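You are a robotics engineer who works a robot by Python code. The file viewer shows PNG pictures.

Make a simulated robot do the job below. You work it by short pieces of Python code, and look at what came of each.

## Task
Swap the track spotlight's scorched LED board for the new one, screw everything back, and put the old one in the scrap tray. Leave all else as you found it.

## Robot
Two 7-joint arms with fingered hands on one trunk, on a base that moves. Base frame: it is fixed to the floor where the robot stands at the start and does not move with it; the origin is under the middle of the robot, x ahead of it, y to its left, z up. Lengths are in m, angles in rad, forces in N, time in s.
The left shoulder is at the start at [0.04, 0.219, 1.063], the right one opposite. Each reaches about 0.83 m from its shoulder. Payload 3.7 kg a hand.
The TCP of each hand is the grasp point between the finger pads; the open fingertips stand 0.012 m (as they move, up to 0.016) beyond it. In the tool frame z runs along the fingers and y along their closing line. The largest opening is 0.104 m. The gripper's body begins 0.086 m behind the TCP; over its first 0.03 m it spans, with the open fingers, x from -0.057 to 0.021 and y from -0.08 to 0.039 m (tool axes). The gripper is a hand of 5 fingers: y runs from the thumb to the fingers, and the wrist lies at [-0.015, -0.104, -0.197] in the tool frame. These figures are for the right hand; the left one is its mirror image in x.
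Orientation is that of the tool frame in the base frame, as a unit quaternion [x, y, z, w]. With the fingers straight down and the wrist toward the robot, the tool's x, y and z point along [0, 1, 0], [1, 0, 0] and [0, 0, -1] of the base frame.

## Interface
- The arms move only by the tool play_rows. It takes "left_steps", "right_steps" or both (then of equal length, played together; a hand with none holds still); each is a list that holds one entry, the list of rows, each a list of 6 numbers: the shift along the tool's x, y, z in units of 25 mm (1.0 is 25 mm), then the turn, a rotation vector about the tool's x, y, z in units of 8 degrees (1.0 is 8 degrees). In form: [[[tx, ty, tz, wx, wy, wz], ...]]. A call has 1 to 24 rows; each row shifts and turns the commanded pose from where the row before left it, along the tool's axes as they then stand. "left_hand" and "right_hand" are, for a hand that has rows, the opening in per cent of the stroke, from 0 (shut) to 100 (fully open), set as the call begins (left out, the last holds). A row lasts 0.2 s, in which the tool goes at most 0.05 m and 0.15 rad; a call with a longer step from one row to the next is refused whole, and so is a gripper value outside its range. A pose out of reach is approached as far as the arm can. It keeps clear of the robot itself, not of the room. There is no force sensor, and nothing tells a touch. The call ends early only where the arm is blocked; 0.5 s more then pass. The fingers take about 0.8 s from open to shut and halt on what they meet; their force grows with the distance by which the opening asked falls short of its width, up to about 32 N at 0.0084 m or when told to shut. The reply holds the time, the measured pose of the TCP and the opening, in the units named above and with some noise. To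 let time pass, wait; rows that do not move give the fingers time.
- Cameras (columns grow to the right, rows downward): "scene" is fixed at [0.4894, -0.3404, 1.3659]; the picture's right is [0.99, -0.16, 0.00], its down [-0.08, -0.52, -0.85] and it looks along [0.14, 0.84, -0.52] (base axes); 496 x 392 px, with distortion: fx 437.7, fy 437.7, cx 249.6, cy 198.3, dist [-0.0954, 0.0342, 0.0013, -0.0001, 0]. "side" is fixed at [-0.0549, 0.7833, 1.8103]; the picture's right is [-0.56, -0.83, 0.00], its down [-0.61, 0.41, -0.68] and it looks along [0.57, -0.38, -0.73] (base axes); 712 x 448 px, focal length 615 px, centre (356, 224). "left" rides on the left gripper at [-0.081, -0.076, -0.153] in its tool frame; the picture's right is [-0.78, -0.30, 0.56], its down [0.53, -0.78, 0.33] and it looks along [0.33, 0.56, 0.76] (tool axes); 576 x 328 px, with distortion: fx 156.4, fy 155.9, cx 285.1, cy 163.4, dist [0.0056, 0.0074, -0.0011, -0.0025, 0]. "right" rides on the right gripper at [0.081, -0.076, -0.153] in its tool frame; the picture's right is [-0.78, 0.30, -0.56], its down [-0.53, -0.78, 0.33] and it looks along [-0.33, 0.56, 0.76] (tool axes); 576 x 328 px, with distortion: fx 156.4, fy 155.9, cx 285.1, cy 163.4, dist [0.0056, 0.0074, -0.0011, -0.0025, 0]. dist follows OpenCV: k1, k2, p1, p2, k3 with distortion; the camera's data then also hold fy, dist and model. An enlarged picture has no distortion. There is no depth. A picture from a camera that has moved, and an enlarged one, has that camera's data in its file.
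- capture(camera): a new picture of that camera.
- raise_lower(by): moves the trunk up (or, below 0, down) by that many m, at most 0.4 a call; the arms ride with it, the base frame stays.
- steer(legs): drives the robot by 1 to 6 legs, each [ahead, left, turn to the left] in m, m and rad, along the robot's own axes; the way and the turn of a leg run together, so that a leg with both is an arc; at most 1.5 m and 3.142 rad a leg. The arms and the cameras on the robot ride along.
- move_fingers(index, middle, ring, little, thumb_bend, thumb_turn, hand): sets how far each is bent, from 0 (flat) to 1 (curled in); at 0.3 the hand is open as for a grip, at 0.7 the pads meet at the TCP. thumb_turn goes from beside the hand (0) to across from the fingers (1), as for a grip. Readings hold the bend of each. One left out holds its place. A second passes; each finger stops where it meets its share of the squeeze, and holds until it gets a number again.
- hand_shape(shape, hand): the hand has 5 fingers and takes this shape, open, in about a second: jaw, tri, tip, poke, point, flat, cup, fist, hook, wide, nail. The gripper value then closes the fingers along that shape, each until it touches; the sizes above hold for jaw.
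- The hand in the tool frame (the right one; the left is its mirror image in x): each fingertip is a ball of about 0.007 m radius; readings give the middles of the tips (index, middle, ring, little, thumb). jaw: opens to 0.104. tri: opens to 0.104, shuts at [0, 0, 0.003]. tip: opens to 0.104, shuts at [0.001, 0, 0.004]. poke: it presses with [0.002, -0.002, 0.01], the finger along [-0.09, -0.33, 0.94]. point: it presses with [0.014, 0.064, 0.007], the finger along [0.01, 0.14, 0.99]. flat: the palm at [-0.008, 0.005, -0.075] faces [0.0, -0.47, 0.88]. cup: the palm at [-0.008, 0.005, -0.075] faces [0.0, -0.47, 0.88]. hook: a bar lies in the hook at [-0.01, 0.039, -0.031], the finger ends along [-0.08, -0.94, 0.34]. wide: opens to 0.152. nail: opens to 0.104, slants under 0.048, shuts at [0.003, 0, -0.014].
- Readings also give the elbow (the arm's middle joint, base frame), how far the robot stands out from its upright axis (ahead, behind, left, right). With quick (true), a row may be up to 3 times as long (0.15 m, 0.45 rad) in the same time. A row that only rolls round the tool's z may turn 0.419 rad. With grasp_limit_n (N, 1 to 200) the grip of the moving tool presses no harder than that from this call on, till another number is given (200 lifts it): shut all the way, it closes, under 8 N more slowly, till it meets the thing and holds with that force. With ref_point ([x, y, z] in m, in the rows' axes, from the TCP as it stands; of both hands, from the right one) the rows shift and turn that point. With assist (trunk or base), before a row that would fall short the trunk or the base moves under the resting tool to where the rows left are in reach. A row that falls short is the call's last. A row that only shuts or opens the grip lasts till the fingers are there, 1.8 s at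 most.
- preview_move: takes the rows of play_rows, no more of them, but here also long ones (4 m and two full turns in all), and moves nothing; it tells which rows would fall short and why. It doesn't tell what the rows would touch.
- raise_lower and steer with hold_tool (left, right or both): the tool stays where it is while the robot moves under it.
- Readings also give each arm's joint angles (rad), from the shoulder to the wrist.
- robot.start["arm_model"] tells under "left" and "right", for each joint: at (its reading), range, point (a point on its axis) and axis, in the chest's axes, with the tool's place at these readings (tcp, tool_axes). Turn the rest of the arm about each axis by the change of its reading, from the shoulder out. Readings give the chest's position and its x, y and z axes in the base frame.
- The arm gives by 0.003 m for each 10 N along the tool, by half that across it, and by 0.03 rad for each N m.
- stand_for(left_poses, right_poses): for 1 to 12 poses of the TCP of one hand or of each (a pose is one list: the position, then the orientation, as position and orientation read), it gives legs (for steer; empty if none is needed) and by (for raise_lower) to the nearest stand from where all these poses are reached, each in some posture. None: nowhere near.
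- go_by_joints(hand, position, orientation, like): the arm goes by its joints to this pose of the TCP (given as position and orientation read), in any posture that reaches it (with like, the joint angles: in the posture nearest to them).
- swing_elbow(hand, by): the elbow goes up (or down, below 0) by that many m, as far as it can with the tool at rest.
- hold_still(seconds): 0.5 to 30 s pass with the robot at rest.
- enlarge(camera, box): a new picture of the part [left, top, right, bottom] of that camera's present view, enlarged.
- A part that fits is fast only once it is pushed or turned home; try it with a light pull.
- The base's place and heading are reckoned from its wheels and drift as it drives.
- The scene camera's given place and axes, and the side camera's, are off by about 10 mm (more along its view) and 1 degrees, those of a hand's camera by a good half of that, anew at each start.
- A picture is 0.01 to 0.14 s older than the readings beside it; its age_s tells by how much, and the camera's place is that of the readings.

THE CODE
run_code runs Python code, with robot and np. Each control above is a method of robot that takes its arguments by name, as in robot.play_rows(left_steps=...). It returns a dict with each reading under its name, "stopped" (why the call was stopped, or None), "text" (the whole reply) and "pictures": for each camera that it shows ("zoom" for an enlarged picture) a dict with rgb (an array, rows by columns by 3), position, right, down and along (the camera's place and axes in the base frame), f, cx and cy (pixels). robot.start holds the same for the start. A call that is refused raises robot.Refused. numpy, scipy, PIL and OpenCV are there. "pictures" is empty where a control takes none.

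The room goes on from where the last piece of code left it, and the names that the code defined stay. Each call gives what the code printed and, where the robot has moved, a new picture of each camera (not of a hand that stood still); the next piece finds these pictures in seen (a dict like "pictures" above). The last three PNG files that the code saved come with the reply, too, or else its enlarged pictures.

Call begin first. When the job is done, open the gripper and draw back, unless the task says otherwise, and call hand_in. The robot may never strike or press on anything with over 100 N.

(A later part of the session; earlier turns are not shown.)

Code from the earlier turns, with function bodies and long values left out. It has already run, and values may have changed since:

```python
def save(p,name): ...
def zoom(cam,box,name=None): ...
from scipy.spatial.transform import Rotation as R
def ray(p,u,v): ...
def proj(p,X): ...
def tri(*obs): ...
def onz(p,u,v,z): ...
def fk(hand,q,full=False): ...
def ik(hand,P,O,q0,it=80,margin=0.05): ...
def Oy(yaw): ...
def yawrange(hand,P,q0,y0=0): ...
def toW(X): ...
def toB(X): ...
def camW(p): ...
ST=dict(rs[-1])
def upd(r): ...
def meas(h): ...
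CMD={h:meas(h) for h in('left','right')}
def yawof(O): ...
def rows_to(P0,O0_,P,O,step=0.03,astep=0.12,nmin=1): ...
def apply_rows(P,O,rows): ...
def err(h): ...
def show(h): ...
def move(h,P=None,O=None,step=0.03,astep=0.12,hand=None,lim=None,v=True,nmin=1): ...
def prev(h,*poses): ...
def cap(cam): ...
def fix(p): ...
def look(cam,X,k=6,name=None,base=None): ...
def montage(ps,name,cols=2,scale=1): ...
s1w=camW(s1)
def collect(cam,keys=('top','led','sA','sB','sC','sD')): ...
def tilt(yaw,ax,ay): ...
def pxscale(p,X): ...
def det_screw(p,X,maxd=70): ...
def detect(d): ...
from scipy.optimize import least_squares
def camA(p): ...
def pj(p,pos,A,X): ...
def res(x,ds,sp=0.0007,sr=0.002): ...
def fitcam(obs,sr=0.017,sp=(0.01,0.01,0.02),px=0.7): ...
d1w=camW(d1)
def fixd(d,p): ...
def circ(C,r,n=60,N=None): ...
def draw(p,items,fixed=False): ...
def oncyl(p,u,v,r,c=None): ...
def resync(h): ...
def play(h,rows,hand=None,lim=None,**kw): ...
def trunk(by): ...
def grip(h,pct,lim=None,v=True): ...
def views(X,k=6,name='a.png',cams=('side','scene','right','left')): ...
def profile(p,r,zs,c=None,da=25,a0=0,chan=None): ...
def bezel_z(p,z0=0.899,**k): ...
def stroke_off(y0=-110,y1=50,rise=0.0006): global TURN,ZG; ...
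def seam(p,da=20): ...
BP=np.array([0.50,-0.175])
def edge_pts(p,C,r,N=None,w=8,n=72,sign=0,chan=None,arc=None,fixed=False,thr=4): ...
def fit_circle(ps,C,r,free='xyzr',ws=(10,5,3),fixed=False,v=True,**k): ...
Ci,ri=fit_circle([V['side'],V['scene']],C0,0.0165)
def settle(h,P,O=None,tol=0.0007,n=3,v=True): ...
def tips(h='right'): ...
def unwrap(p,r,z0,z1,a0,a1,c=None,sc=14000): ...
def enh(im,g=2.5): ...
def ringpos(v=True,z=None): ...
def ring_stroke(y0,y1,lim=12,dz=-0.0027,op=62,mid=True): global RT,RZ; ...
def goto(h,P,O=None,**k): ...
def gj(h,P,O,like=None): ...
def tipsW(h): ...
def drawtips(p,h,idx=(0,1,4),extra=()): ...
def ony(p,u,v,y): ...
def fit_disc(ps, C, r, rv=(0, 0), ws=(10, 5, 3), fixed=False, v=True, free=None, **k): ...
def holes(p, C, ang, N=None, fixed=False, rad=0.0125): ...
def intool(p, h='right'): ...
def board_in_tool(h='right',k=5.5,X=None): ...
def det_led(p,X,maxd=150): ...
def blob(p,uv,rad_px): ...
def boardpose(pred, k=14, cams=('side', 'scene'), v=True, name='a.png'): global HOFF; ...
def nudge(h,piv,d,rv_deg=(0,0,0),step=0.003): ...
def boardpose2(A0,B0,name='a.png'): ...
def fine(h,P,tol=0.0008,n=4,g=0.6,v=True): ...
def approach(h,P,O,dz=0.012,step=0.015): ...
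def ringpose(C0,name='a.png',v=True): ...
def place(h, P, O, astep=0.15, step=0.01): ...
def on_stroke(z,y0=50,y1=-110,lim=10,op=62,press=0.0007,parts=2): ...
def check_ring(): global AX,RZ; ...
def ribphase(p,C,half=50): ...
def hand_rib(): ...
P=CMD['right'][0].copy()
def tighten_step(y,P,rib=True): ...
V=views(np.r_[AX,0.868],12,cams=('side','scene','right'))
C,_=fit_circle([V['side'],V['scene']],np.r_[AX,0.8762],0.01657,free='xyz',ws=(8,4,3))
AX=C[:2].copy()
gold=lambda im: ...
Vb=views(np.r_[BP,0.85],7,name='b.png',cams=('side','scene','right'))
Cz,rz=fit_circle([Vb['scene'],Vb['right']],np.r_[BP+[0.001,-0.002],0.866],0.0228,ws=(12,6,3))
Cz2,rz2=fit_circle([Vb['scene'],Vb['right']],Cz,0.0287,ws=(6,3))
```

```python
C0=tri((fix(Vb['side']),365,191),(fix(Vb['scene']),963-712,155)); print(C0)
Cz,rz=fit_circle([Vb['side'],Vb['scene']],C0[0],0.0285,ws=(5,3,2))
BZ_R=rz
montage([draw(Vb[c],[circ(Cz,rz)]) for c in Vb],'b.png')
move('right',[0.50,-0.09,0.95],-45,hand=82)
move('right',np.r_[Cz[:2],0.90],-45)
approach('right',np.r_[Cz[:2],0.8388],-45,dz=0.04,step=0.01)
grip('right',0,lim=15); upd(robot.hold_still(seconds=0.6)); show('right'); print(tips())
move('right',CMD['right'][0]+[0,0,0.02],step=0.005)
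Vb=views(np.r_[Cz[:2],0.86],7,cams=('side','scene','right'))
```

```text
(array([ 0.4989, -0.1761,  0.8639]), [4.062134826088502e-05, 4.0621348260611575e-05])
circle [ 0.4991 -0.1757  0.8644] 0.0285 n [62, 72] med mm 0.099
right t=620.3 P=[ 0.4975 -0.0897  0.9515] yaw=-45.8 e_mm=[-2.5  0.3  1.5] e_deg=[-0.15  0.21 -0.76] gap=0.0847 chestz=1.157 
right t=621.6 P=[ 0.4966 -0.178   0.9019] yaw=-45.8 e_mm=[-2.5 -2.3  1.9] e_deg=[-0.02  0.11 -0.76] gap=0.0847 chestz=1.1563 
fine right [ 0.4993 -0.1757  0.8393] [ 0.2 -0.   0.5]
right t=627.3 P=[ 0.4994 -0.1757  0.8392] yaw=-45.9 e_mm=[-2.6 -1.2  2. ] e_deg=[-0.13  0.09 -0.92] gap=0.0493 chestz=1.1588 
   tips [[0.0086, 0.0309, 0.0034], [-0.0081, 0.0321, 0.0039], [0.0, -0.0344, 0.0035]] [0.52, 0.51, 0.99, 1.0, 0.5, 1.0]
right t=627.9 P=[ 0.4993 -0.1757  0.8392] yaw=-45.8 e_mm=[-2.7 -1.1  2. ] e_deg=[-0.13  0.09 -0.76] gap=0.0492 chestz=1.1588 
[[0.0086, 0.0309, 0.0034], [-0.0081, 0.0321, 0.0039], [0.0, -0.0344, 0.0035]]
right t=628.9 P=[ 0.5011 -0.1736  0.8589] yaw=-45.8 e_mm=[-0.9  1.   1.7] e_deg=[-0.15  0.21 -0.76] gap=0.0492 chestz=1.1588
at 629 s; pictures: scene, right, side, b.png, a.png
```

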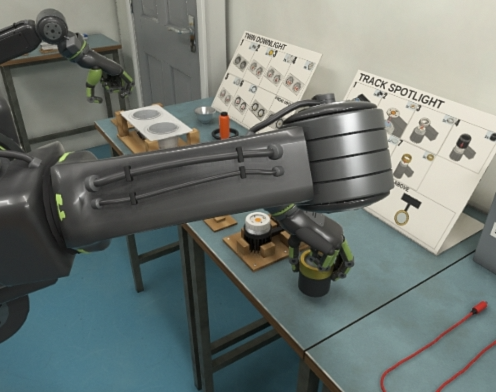

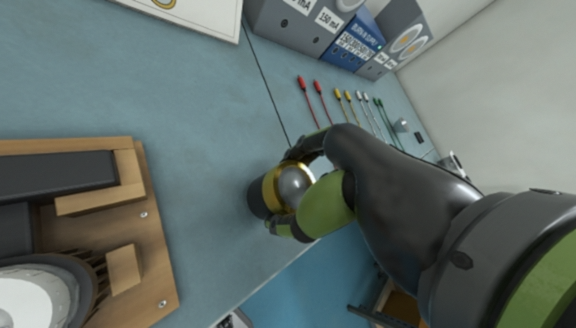

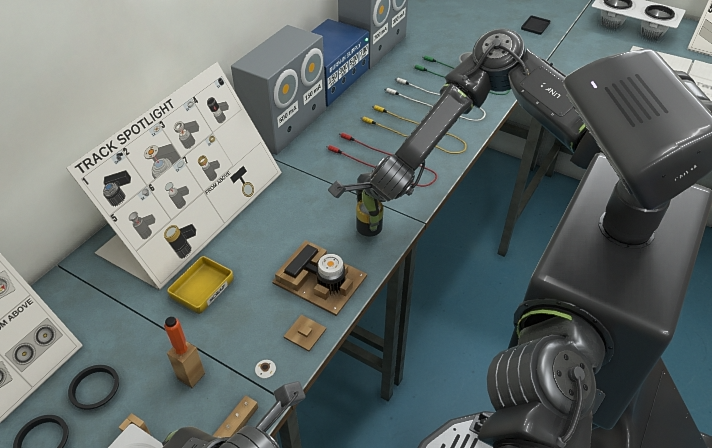

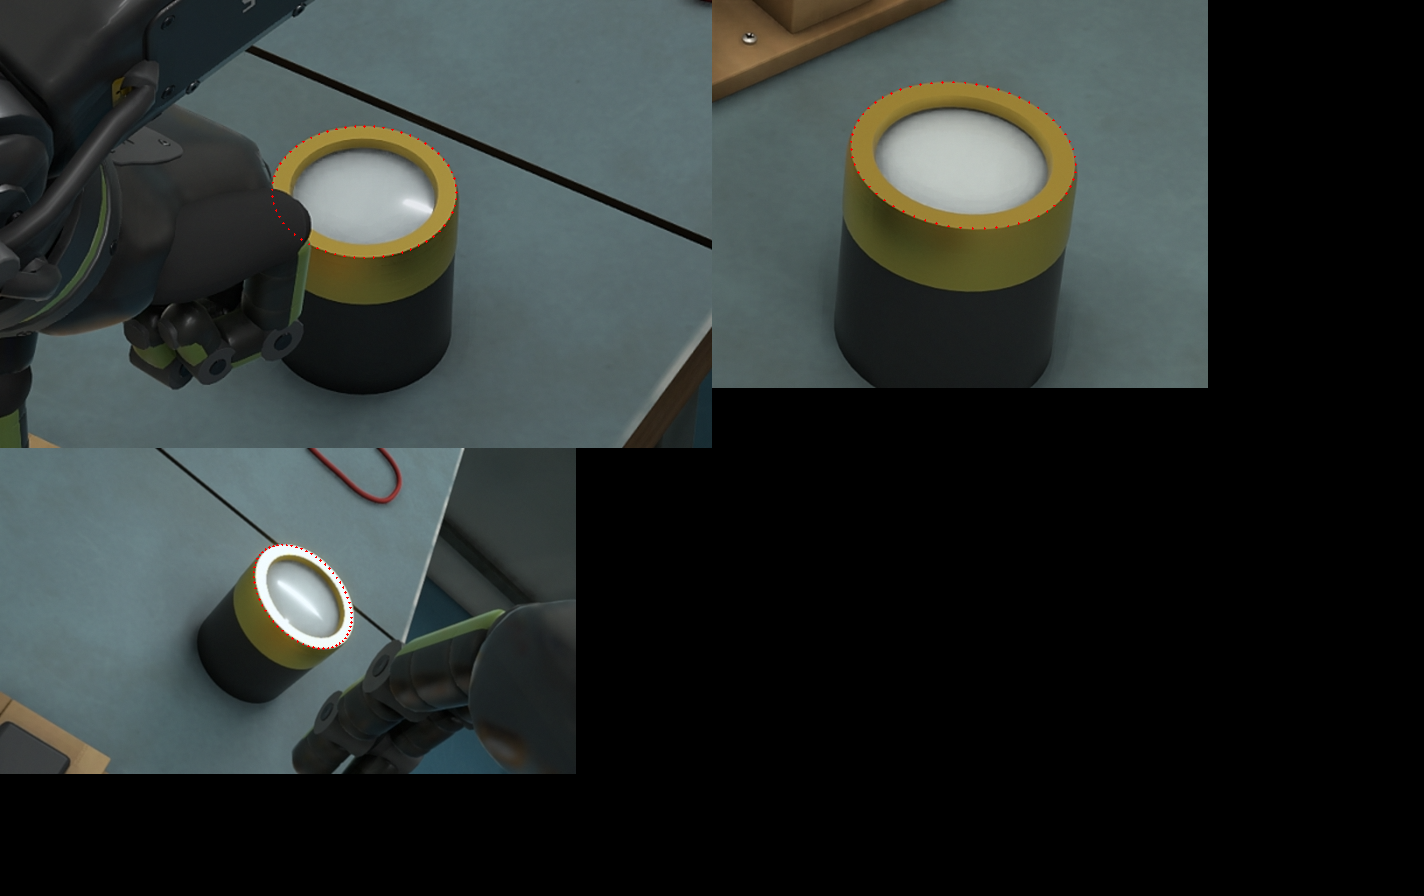

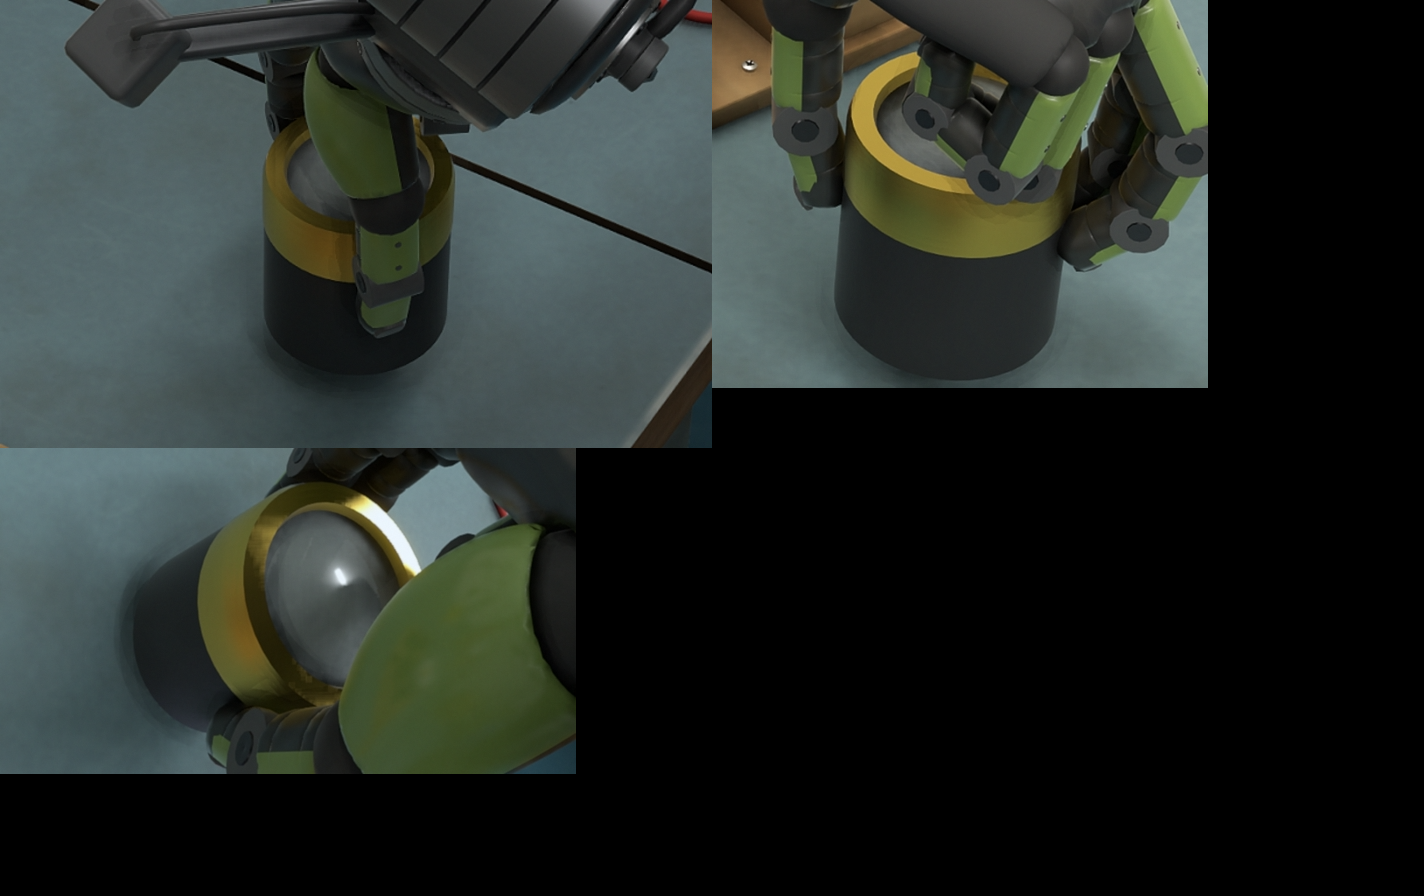

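```python
def fit_barrel(ps,C,rv=(0,0),ws=(10,5,3),model=None,v=True):
    model=model or BM; ps=[fix(p) for p in ps]; x=np.r_[C,rv]
    for w in ws:
        N=R.from_rotvec([x[3],x[4],0]).as_matrix(); obs=[]
        for p in ps:
            vv=p['position'][:2]-x[:2]; a0=np.degrees(np.arctan2(vv[1],vv[0]))
            for h,r,half,ch in model:
                e=edge_pts(p,x[:3]+N[:,2]*h,r,N=N,w=w,n=120,fixed=True,chan=ch,thr=2.5,arc=lambda a:abs((a-a0+180)%360-180)<half)
                if len(e): obs.append((p,np.array([ray(p,*uv)[1] for uv in e]),h,r))
        def f(y):
            n=R.from_rotvec([y[3],y[4],0]).as_matrix()[:,2];o=[]
            for p,d,h,r in obs:
                c=y[:3]+n*h; X=p['position']+d*(((c-p['position'])@n)/(d@n))[:,None]
                o.append((np.linalg.norm(X-c,axis=1)-r)*1000)
            return np.concatenate(o)
        s=least_squares(f,x,loss='cauchy',f_scale=0.15,x_scale=[1e-3]*3+[0.03]*2); x=s.x
    if v: print('barrel',x[:3].round(5),'off',((x[:2]-AX)*1000).round(2),'tilt',np.degrees(x[3:]).round(2),'n',[len(o[1]) for o in obs],'med',np.median(np.abs(s.fun)).round(3))
    return x[:3],x[3:]
def drawbarrel(p,C,rv):
    N=R.from_rotvec([*rv,0]).as_matrix(); return draw(p,[circ(C+N[:,2]*h,r,N=N) for h,r,_,_ in BM])
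BM=[(0.062,0.0285,181,None),(0.042,0.0285,80,gold),(0.0,0.028,80,None)]
move('right',CMD['right'][0]*[1,1,0]+[0,0,0.94],step=0.015)
move('right',np.r_[AX-[0.001,0],0.94],10,step=0.015,astep=0.08)
move('right',np.r_[AX-[0.001,0],0.9175],10,step=0.006)
el=toW(ST['right_elbow'])[2]; print(el)
if el<1.24: upd(robot.swing_elbow(hand='right',by=float(1.28-el))); show('right')
def barrelpose(C0,rv=(0,0),ws=(10,5,3),name='a.png'):
    ps=[look(c,C0+[0,0,0.022],k=7) for c in('side','scene')]
    C,rv=fit_barrel(ps,C0,rv,ws); montage([drawbarrel(p,C,rv) for p in ps],name,scale=1.2); return C,rv
C,rv=barrelpose(meas('right')[0]+meas('right')[1]@[0,-0.001,0.0364],ws=(12,6,3))
```

```text
right t=630.5 P=[ 0.4999 -0.1743  0.9412] yaw=-45.9 e_mm=[-2.   0.2  1.2] e_deg=[-0.15  0.21 -0.92] gap=0.049 chestz=1.1588 
right t=633.4 P=[ 0.4889 -0.0063  0.9398] yaw=9.1 e_mm=[-0.1 -0.2 -0.2] e_deg=[ 0.07 -0.09 -0.93] gap=0.0491 chestz=1.1576 
right t=634.4 P=[ 0.4892 -0.0059  0.9177] yaw=9.0 e_mm=[0.1 0.2 0.2] e_deg=[-0.07  0.09 -1.03] gap=0.0491 chestz=1.1576 
1.2280999999999997
right t=635.4 P=[ 0.4894 -0.0062  0.9179] yaw=9.5 e_mm=[ 0.4 -0.1  0.4] e_deg=[ 0.11  0.23 -0.52] gap=0.0491 chestz=1.1575 
barrel [ 0.4873 -0.0069  0.8815] off [-2.7  -0.81] tilt [0.32 0.91] n [83, 50, 51, 64, 40, 54] med 0.269
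at 635 s; pictures: scene, right, side, a.png
```

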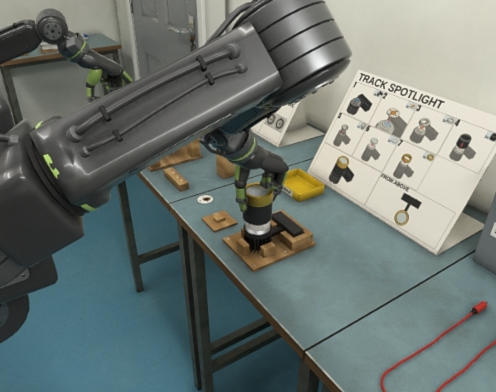

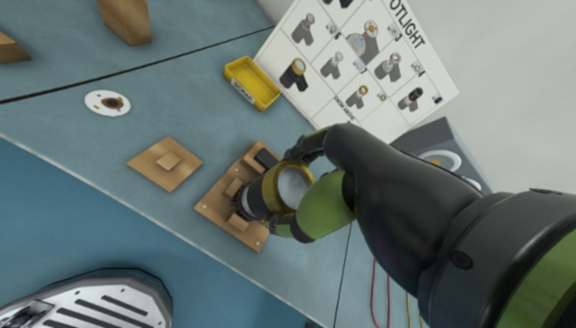

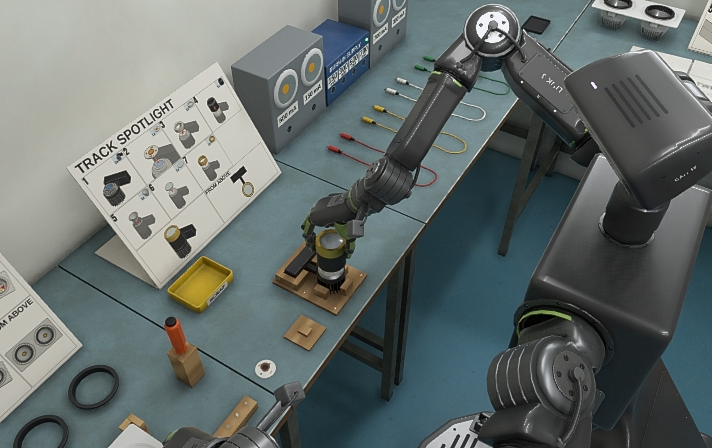

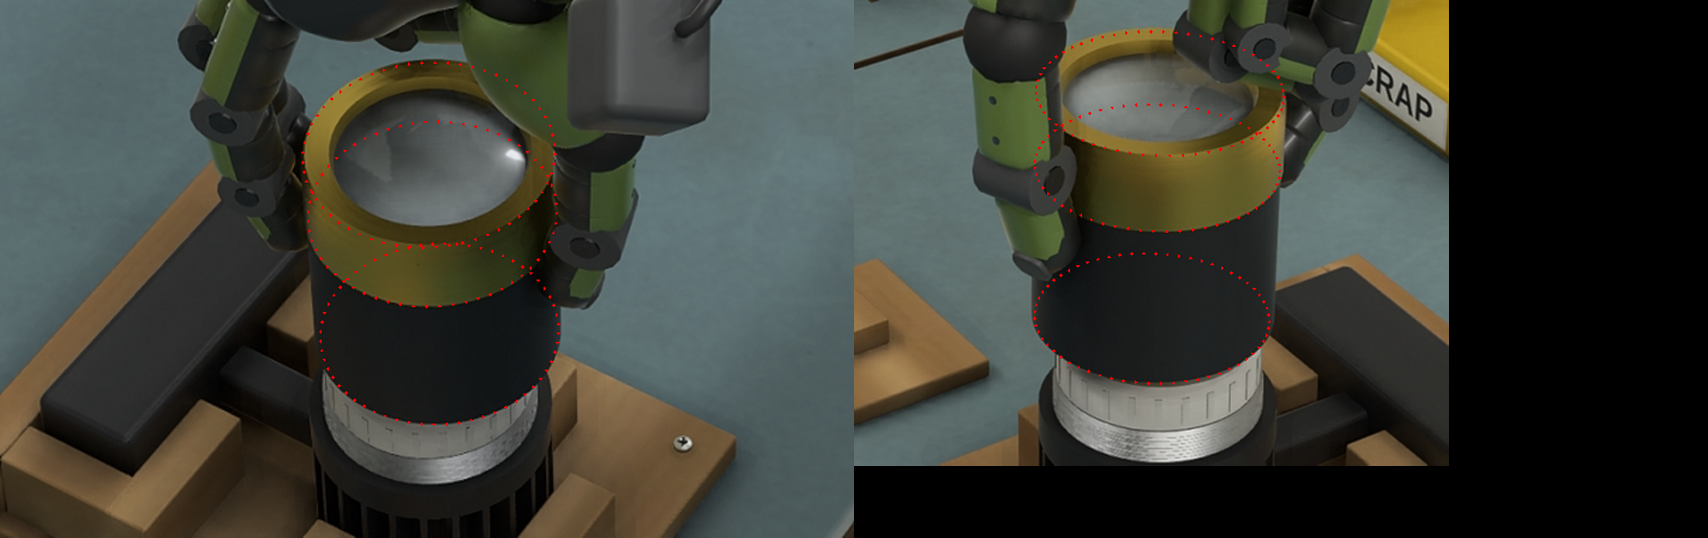

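```python
ps=[fix(look(c,C+[0,0,0.025],k=7)) for c in('side','scene')]
x=np.r_[C,rv,0.062,0.042,0.0287,0.0287,0.0287]
for w in(6,4,3):
    N=R.from_rotvec([x[3],x[4],0]).as_matrix(); obs=[]
    for p in ps:
        vv=p['position'][:2]-x[:2]; a0=np.degrees(np.arctan2(vv[1],vv[0]))
        for j,(h,r,half,ch) in enumerate([(x[5],x[7],181,None),(x[6],x[8],85,gold),(0,x[9],88,None)]):
            e=edge_pts(p,x[:3]+N[:,2]*h,r,N=N,w=w,n=180,fixed=True,chan=ch,thr=2.5,arc=lambda a:abs((a-a0+180)%360-180)<half)
            obs.append((p,np.array([ray(p,*uv)[1] for uv in e]),j))
    def f(y):
        n=R.from_rotvec([y[3],y[4],0]).as_matrix()[:,2];o=[]
        for p,d,j in obs:
            c=y[:3]+n*[y[5],y[6],0][j]; X=p['position']+d*(((c-p['position'])@n)/(d@n))[:,None]
            o.append((np.linalg.norm(X-c,axis=1)-y[7+j])*1000)
        return np.concatenate(o)
    s=least_squares(f,x,loss='cauchy',f_scale=0.12,x_scale=[1e-3]*3+[0.03]*2+[1e-3]*5); x=s.x
print(x[:3].round(5),np.degrees(x[3:5]),x[5:].round(5),np.median(np.abs(s.fun)))
BM=[(x[5],x[7],181,None),(x[6],x[8],80,gold),(0.0,x[9],85,None)]
C,rv=barrelpose(x[:3],x[3:5],ws=(4,3))
print('at the start:'); fit_barrel([d1w,s1w],np.array([0.4898,-0.0068,0.8552]),ws=(6,3),model=BM[:2]+[(0.0,x[9],60,None)])
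```

```text
[ 0.4877 -0.0068  0.8823] [0.6274 0.2648] [0.0622 0.0418 0.0285 0.029  0.0288] 0.09287672464761837
barrel [ 0.4877 -0.0068  0.8824] off [-2.36 -0.69] tilt [0.63 0.26] n [91, 47, 51, 66, 40, 56] med 0.086
at the start:
barrel [ 0.4901 -0.0066  0.8557] off [ 0.05 -0.53] tilt [ 0.17 -0.02] n [120, 54, 4, 101, 54, 6] med 0.11
at 635 s; pictures: a.png
```

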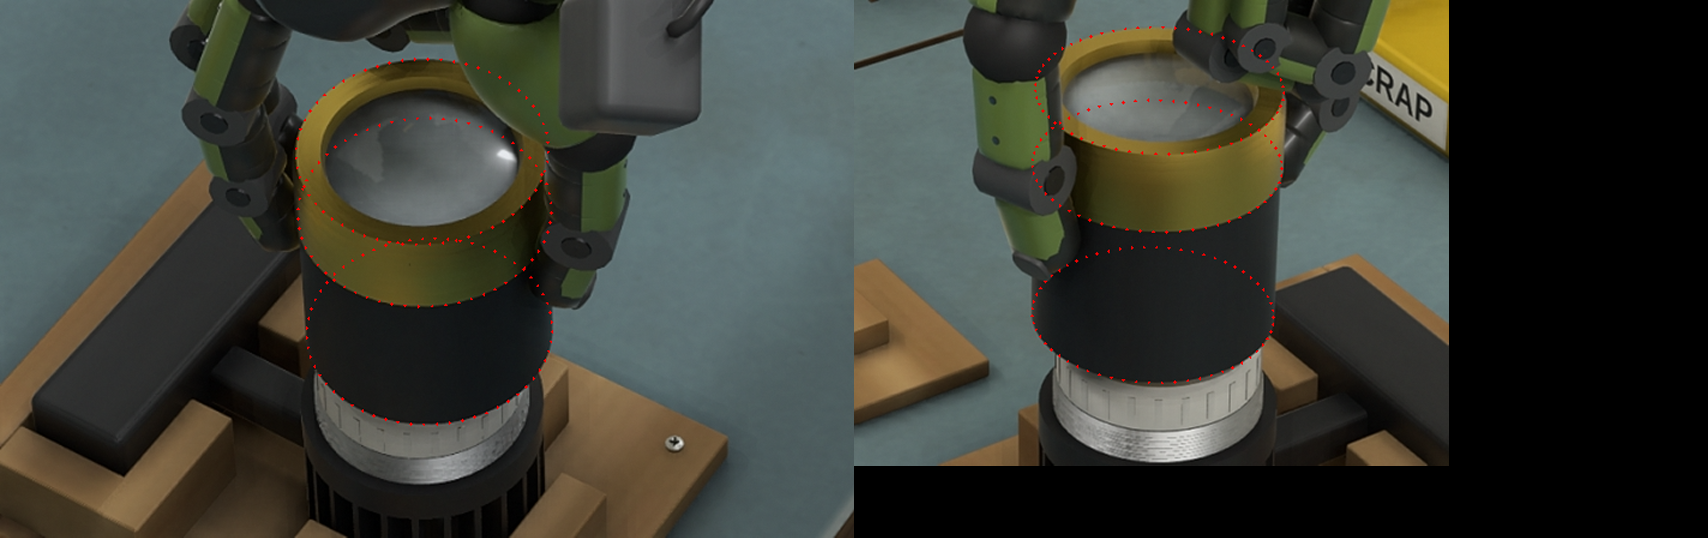

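```python
d=np.r_[AX,0.880]-C; nudge('right',C,d,(0.17-np.degrees(rv[0]),-np.degrees(rv[1]),0),step=0.002); C,rv=barrelpose(C+d,(0,0))
for i in range(3):
    e=np.r_[AX,0.879]-C
    if np.linalg.norm(e[:2])<0.0006: break
    d=e*[0.6,0.6,0.6]; move('right',CMD['right'][0]+d); C,rv=barrelpose(C+d,rv)
for z in(0.874,0.868,0.863):
    e=np.r_[AX,z]-C
    if np.linalg.norm(e[:2])>0.0012: print('not centred'); break
    d=e*[0.5,0.5,1]; move('right',CMD['right'][0]+d,step=0.0015); C,rv=barrelpose(C+d,rv)
    if C[2]>z+0.0015: print('held up'); break
```

```text
right t=636.2 P=[ 0.492  -0.0042  0.9162] yaw=9.5 e_mm=[0.7 1.  1.1] e_deg=[ 0.02  0.07 -0.52] gap=0.0491 chestz=1.1573 
barrel [ 0.4894 -0.0055  0.8799] off [-0.64  0.63] tilt [ 0.25 -0.02] n [92, 46, 53, 66, 41, 56] med 0.095
right t=636.6 P=[ 0.4917 -0.0059  0.9175] yaw=9.5 e_mm=[ 0.1 -0.4  2.9] e_deg=[ 0.18  0.05 -0.52] gap=0.0491 chestz=1.1573 
barrel [ 0.4896 -0.0062  0.8799] off [-0.44 -0.07] tilt [ 0.28 -0.12] n [92, 47, 52, 69, 41, 56] med 0.093
right t=637.7 P=[ 0.4933 -0.0053  0.9088] yaw=9.5 e_mm=[1.5 0.1 0. ] e_deg=[ 0.18  0.05 -0.52] gap=0.0491 chestz=1.1573 
barrel [ 0.491  -0.0056  0.8735] off [1.02 0.44] tilt [ 0.32 -0.09] n [91, 49, 50, 68, 40, 56] med 0.093
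right t=638.8 P=[ 0.4924 -0.0054  0.9037] yaw=9.5 e_mm=[1.  0.2 0.4] e_deg=[ 0.09 -0.02 -0.52] gap=0.0491 chestz=1.1573 
barrel [ 0.4906 -0.0061  0.8671] off [ 0.55 -0.01] tilt [ 0.33 -0.1 ] n [91, 51, 50, 67, 40, 48] med 0.088
right t=639.7 P=[ 0.4929 -0.0055  0.9001] yaw=9.3 e_mm=[1.9 0.2 0.9] e_deg=[ 0.09 -0.02 -0.67] gap=0.0491 chestz=1.1573 
barrel [ 0.4899 -0.0059  0.8637] off [-0.12  0.23] tilt [ 0.32 -0.07] n [89, 49, 53, 65, 40, 53] med 0.086
at 640 s; pictures: scene, right, side, a.png
```

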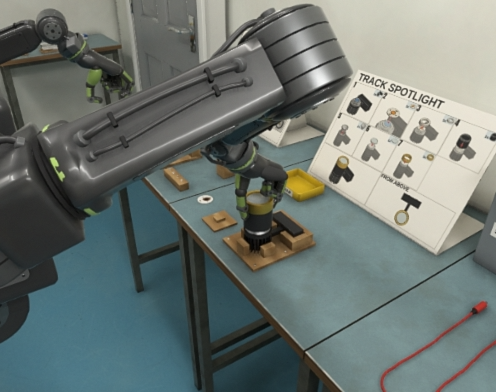

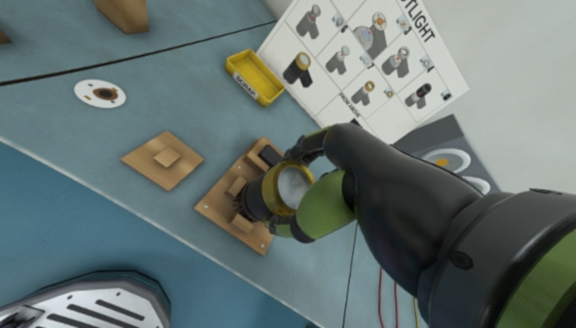

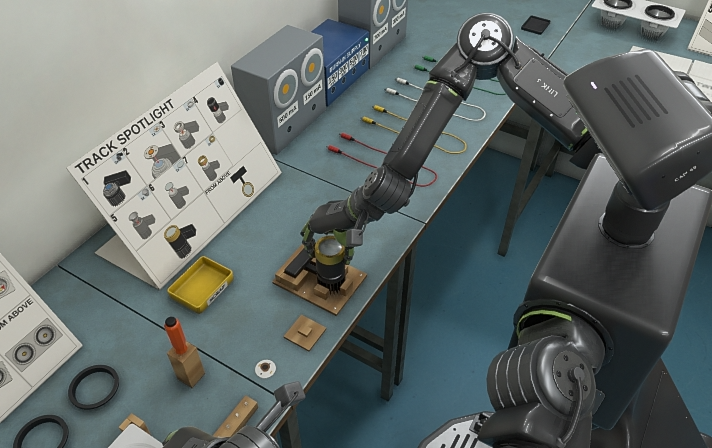

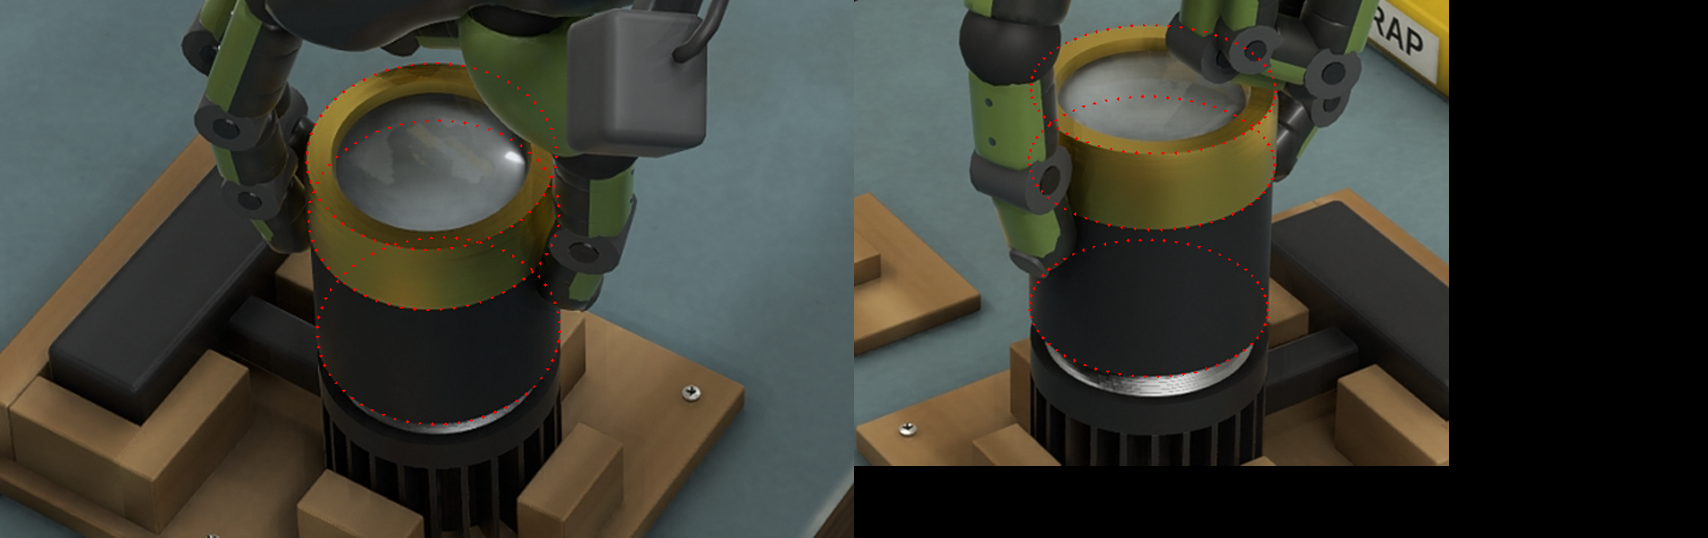

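```python
BM[2]=(0.0,BM[2][1],55,None)
for z in(0.8605,0.8583):
    d=(np.r_[AX,z]-C)*[0.5,0.5,1]; move('right',CMD['right'][0]+d,step=0.001); C,rv=barrelpose(C+d,rv,ws=(6,3,2))
    if C[2]>z+0.0015: print('held up'); break
if C[2]<0.860:
    grip('right',72); C,rv=barrelpose(C,rv,ws=(6,3,2))
```

```text
right t=640.9 P=[ 0.4908 -0.0062  0.8979] yaw=9.3 e_mm=[-0.3 -0.4  1.9] e_deg=[ 0.09 -0.02 -0.67] gap=0.0491 chestz=1.1573 
barrel [ 0.4901 -0.0065  0.8609] off [ 0.04 -0.4 ] tilt [ 0.86 -0.08] n [88, 47, 36, 67, 40, 33] med 0.085
right t=641.7 P=[ 0.4921 -0.005   0.8947] yaw=9.3 e_mm=[1.  0.6 1.3] e_deg=[ 0.09 -0.02 -0.67] gap=0.0489 chestz=1.1573 
barrel [ 0.4898 -0.0066  0.8587] off [-0.26 -0.47] tilt [ 0.18 -0.02] n [91, 47, 36, 66, 40, 36] med 0.084
right t=643.0 P=[ 0.4915 -0.0049  0.894 ] yaw=9.3 e_mm=[0.4 0.7 0.6] e_deg=[ 0.09 -0.02 -0.67] gap=0.077 chestz=1.1573 
   tips [[0.0082, 0.0447, 0.004], [-0.008, 0.0441, 0.0033], [0.0, -0.0452, 0.0031]] [0.41, 0.41, 0.97, 0.97, 0.4, 0.99]
barrel [ 0.4898 -0.0066  0.8586] off [-0.24 -0.48] tilt [ 0.17 -0.09] n [88, 54, 36, 80, 47, 36] med 0.095
at 643 s; pictures: scene, right, side, a.png
```

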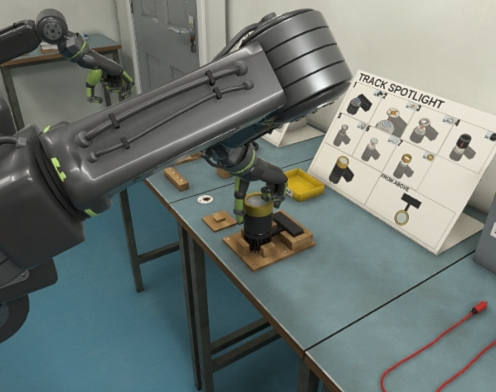

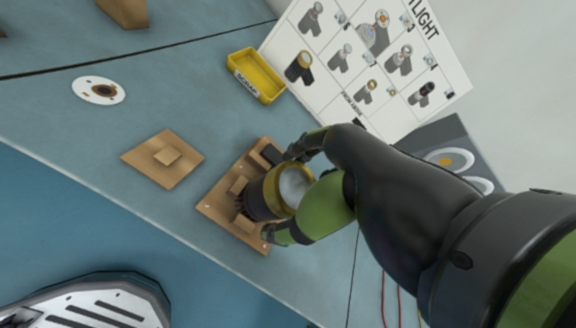

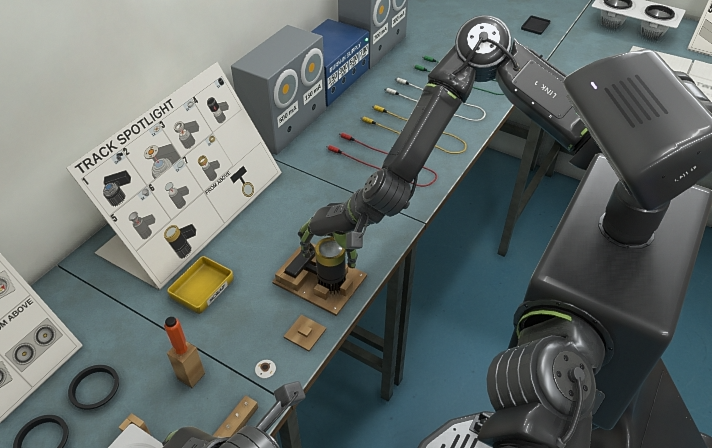

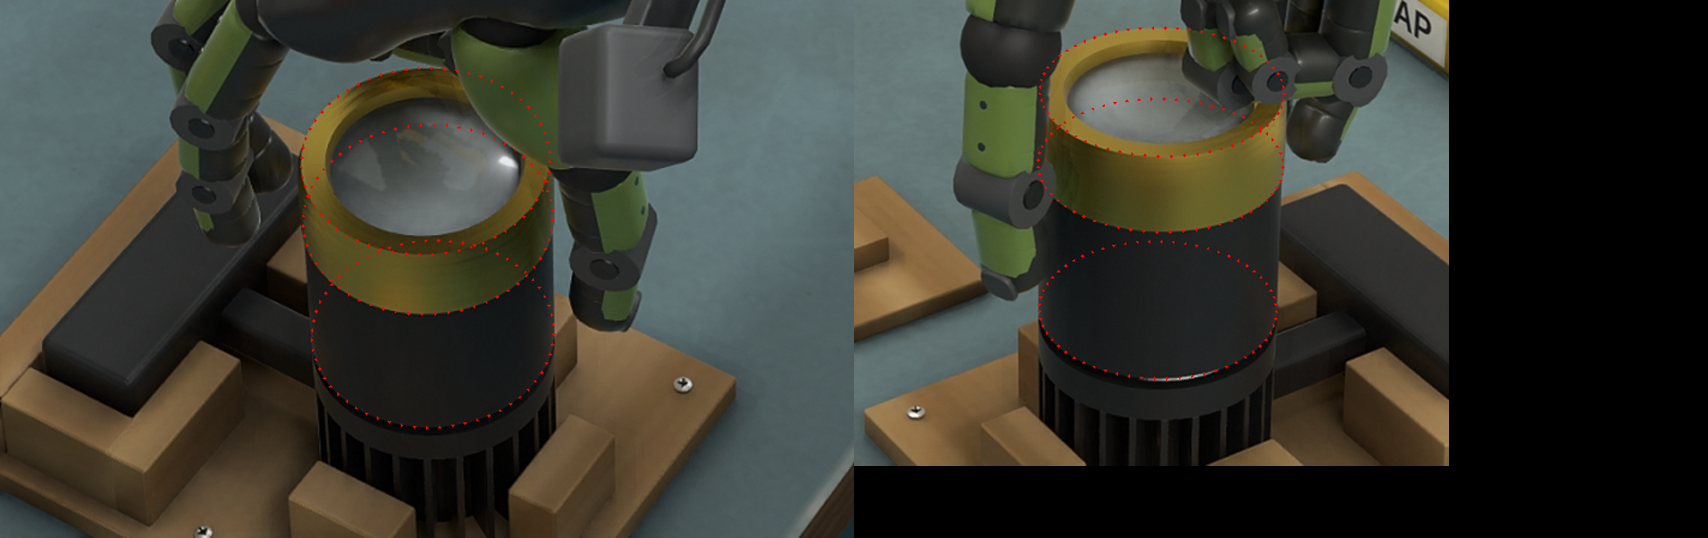

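```python
BZ=C[2]; BT=0; AX=C[:2].copy()
def check_barrel():
    global BZ,AX,C,rv
    move('right',None,-100,v=False)
    C,rv=barrelpose(np.r_[AX,BZ],(0.003,0),ws=(6,3,2)); BZ=C[2]; AX=C[:2].copy()
for i in range(6):
    on_stroke(BZ+0.035,lim=14,op=72,press=0.0007 if i==0 else 0); BT+=160; BZ-=0.00044
    if i in(0,1,3,5):
        zexp=BZ; check_barrel(); print('turned',BT,'z',BZ)
        if BZ>zexp+0.0003: print('not sinking'); break
```

```text
y -30 P [ 0.4901 -0.0058  0.8936] eyaw 0.19 gap 0.0491 thumb x 0.0
  y -110 P [ 0.4903 -0.0061  0.8931] eyaw 0.23 gap 0.0497 thumb x 0.0002
barrel [ 0.4897 -0.0061  0.8582] off [-0.12  0.43] tilt [0.16 0.05] n [50, 51, 36, 40, 41, 36] med 0.096
turned 160 z 0.8581798453536208
  y -30 P [ 0.4903 -0.0058  0.8937] eyaw -0.18 gap 0.0489 thumb x 0.0004
  y -110 P [ 0.4909 -0.0062  0.8933] eyaw -0.12 gap 0.0492 thumb x 0.0004
barrel [ 0.4899 -0.006   0.8577] off [0.28 0.1 ] tilt [0.23 0.04] n [47, 52, 36, 53, 39, 36] med 0.086
turned 320 z 0.8577166569674979
  y -30 P [ 0.4904 -0.0064  0.8929] eyaw 0.3 gap 0.0497 thumb x 0.0006
  y -110 P [ 0.4907 -0.0063  0.8923] eyaw -0.12 gap 0.0495 thumb x 0.0003
  y -30 P [ 0.4904 -0.0065  0.8903] eyaw 0.39 gap 0.0496 thumb x 0.0011
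  y -110 P [ 0.4902 -0.0066  0.8908] eyaw 0.22 gap 0.0489 thumb x -0.0012
barrel [ 0.4894 -0.0061  0.8568] off [-0.5  -0.02] tilt [0.18 0.05] n [54, 50, 36, 44, 44, 36] med 0.086
turned 640 z 0.8568331732114546
  y -30 P [ 0.4897 -0.0072  0.8913] eyaw 0.16 gap 0.0492 thumb x 0.0008
  y -110 P [ 0.4894 -0.0069  0.8917] eyaw -0.12 gap 0.049 thumb x -0.0007
  y -30 P [ 0.49   -0.0059  0.8919] eyaw -0.16 gap 0.0489 thumb x 0.0013
  y -110 P [ 0.4898 -0.0064  0.8919] eyaw -0.12 gap 0.0483 thumb x -0.0013
barrel [ 0.4892 -0.0056  0.8559] off [-0.26  0.44] tilt [0.66 0.3 ] n [53, 53, 36, 53, 37, 36] med 0.094
turned 960 z 0.8559307784158304
at 725 s; pictures: scene, right, side, a.png
```

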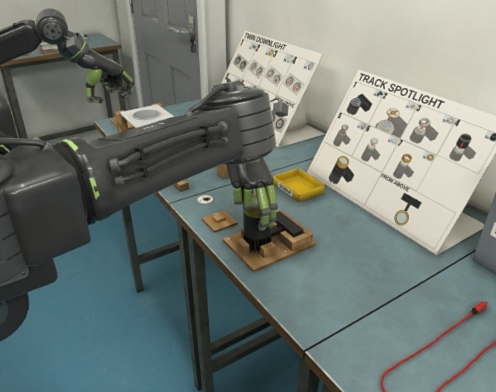

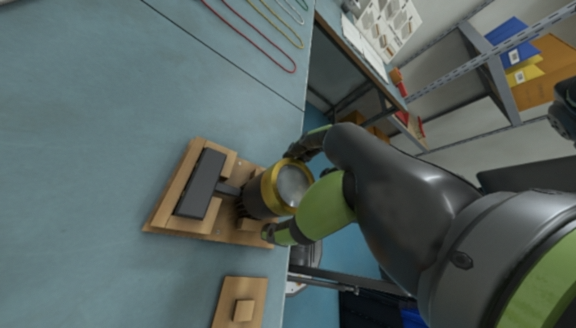

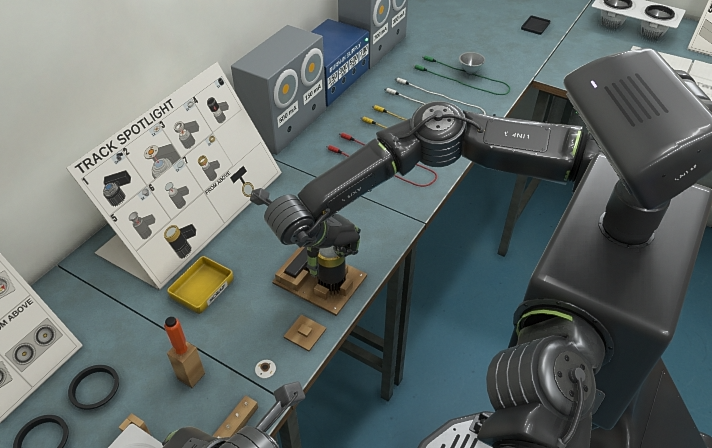

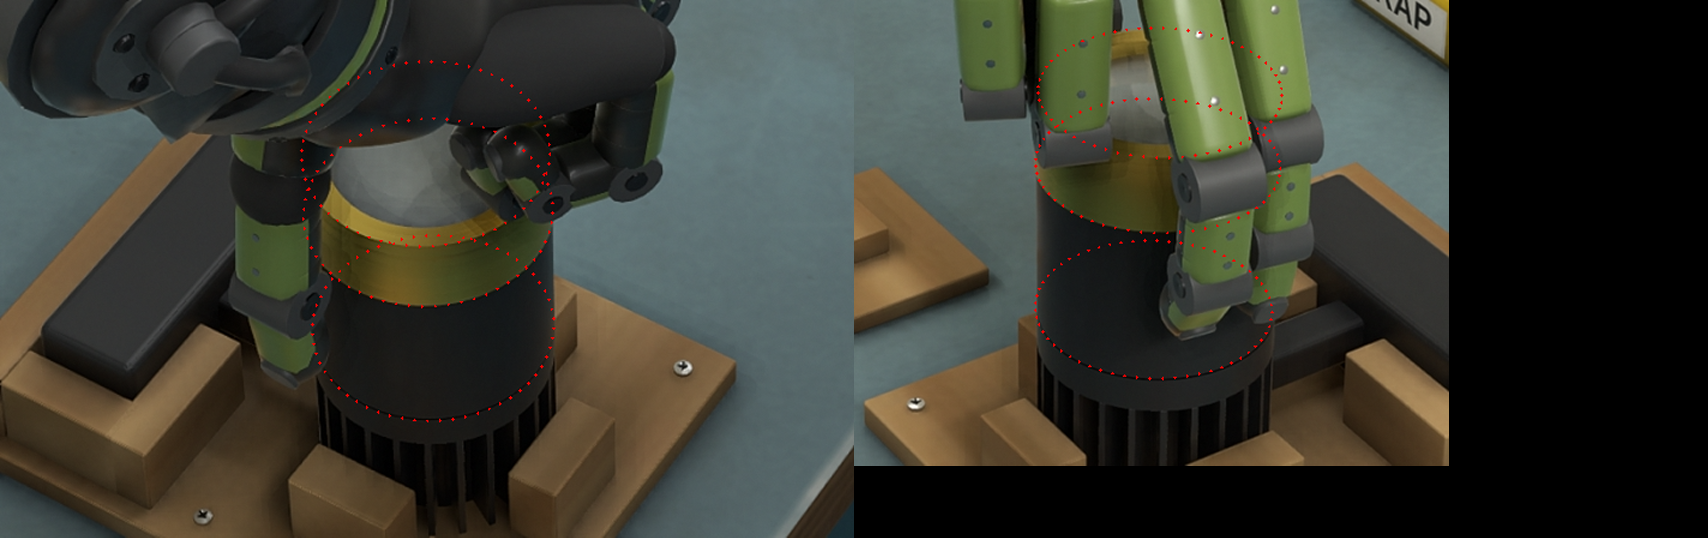

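```python
AX=np.array([0.4896,-0.0062])
place('right',np.r_[AX,0.8903],50)
grip('right',0,lim=28); upd(robot.hold_still(seconds=0.6)); P=CMD['right'][0].copy()
base=[]
for y in(30,-10,-50,-60):
    base.append(tighten_step(y,P,rib=False)[0])
b0=np.median(base); hi=0
for y in range(-66,-111,-5):
    ey,tx=tighten_step(y,P,rib=False)
    if ey-b0>0.65: hi+=1
    if hi>=3 or ey-b0>1.3: break
ylast=y
pa=look('scene',np.r_[AX,0.86],k=10); pb=look('side',np.r_[AX,0.86],k=10); montage([pa,pb],'a.png')
```

```text
right t=732.1 P=[ 0.4897 -0.0061  0.8902] yaw=48.3 e_mm=[1.1 0.6 2.1] e_deg=[-0.16 -0.04 -1.66] gap=0.0442 chestz=1.1588 
   tips [[0.009, 0.0316, 0.0047], [-0.0101, 0.0333, 0.0039], [0.0007, -0.032, 0.0033]] [0.51, 0.51, 1.0, 1.0, 0.55, 1.0]
y 30 meas 28.4 eyaw -1.6 e [1.1 0.7 2.8] gap 0.0438 x 0.0094 -0.01 -0.0012 rib None y%15 0
y -10 meas -11.4 eyaw -1.42 e [1.2 0.5 2.9] gap 0.0437 x 0.0094 -0.01 0.0006 rib None y%15 5
y -50 meas -51.2 eyaw -1.23 e [3.2 0.6 2.7] gap 0.0437 x 0.0094 -0.01 0.0006 rib None y%15 10
y -60 meas -61.2 eyaw -1.24 e [3.3 0.7 2.8] gap 0.0432 x 0.0094 -0.0071 -0.0013 rib None y%15 0
y -66 meas -67.1 eyaw -1.08 e [ 2.8 -0.4  3.5] gap 0.0434 x 0.0094 -0.0069 -0.0013 rib None y%15 9
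y -71 meas -71.9 eyaw -0.91 e [2.7 0.1 3.4] gap 0.0434 x 0.0101 -0.0069 -0.0006 rib None y%15 4
y -76 meas -76.7 eyaw -0.7 e [2.4 0.1 3.5] gap 0.043 x 0.0101 -0.0069 0.0003 rib None y%15 14
y -81 meas -81.5 eyaw -0.52 e [2.5 0.1 3.3] gap 0.0429 x 0.0101 -0.0069 0.0003 rib None y%15 9
y -86 meas -86.5 eyaw -0.49 e [2.4 0.1 3.4] gap 0.0429 x 0.0083 -0.0067 0.0003 rib None y%15 4
y -91 meas -91.0 eyaw 0.03 e [4.3 0.8 4. ] gap 0.0425 x 0.0102 -0.0074 -0.0021 rib None y%15 14
at 744 s; pictures: scene, right, side, a.png
```

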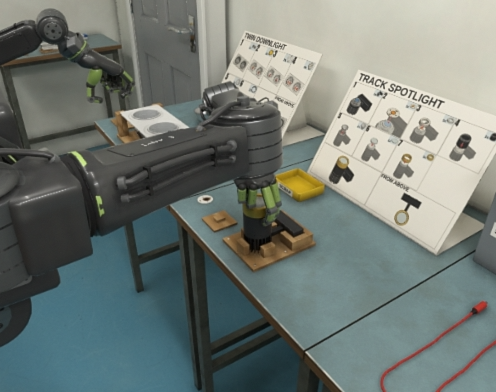

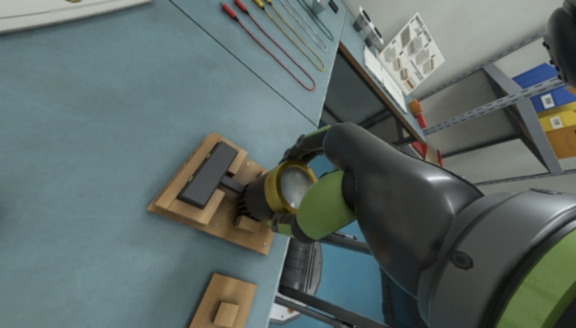

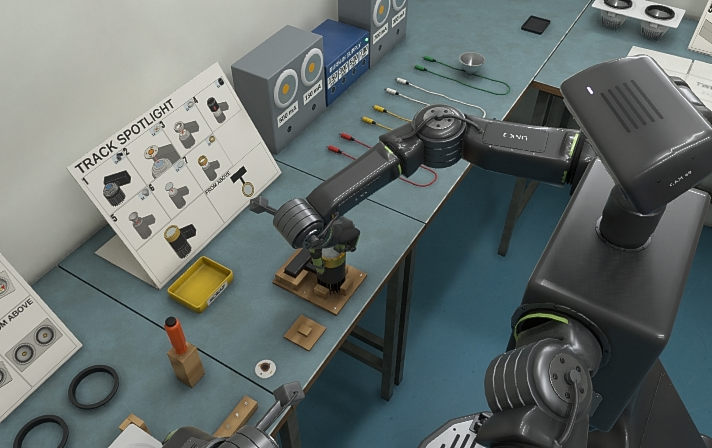

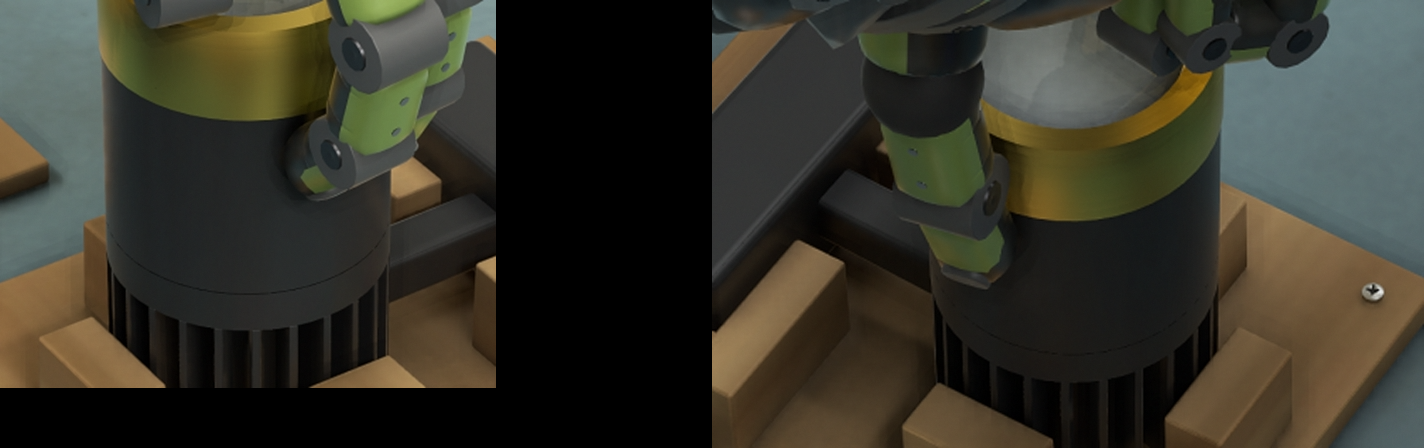

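```python
move('right',P,ylast+6,astep=0.08)
grip('right',80)
move('right',CMD['right'][0]*[1,1,0]+[0,0,0.97],step=0.01)
resync('right'); move('right',[0.52,-0.24,1.08],-45)
def zb(cam,box):
    p=camW(robot.enlarge(camera=cam,box=box)['pictures']['zoom']); p['cam']=cam; return p
s2=zb('scene',[215,180,320,275]); d3=zb('side',[265,225,380,310])
M=BM[:2]
print('start');fit_barrel([d1w,s1w],np.array([0.4898,-0.0068,0.8556]),ws=(6,3,2),model=M)
print('now');fit_barrel([d3,s2],np.array([0.4898,-0.0065,0.8556]),ws=(6,3,2),model=M)
montage([s1w,s2,d1w,d3],'a.png')
montage([enh(unwrap(p,0.0288,0.846,0.862,a0,a0+80,np.array([0.49,-0.0065])),3) for p,a0 in((s1w,195),(s2,195),(d1w,85),(d3,85))],'b.png')
```

```text
right t=744.7 P=[ 0.4908 -0.0056  0.8916] yaw=-85.4 e_mm=[2.3 1.  3.5] e_deg=[-0.13 -0.09 -0.44] gap=0.0431 chestz=1.1519 
right t=746.2 P=[ 0.4896 -0.0067  0.892 ] yaw=-86.6 e_mm=[ 1.1 -0.   3.9] e_deg=[-0.13 -0.09 -1.63] gap=0.0833 chestz=1.1524 
   tips [[0.009, 0.0483, 0.0041], [-0.0092, 0.0487, 0.0026], [-0.0002, -0.0497, 0.003]] [0.38, 0.38, 0.96, 0.97, 0.39, 0.98]
right t=748.6 P=[ 0.4891 -0.0054  0.9717] yaw=-86.6 e_mm=[0.5 1.2 1.7] e_deg=[-0.13 -0.09 -1.63] gap=0.0831 chestz=1.1582 
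right t=751.0 P=[ 0.5229 -0.2424  1.0814] yaw=-44.8 e_mm=[ 2.9 -2.4  1.4] e_deg=[0.32 0.17 0.23] gap=0.083 chestz=1.1608 
start
barrel [ 0.4902 -0.0066  0.8557] off [ 0.58 -0.4 ] tilt [ 0.2  -0.11] n [120, 54, 99, 54] med 0.117
now
barrel [ 0.4898 -0.0059  0.8557] off [0.23 0.3 ] tilt [ 0.21 -0.  ] n [120, 54, 112, 54] med 0.12
at 751 s; pictures: scene, right, side, a.png, b.png
```

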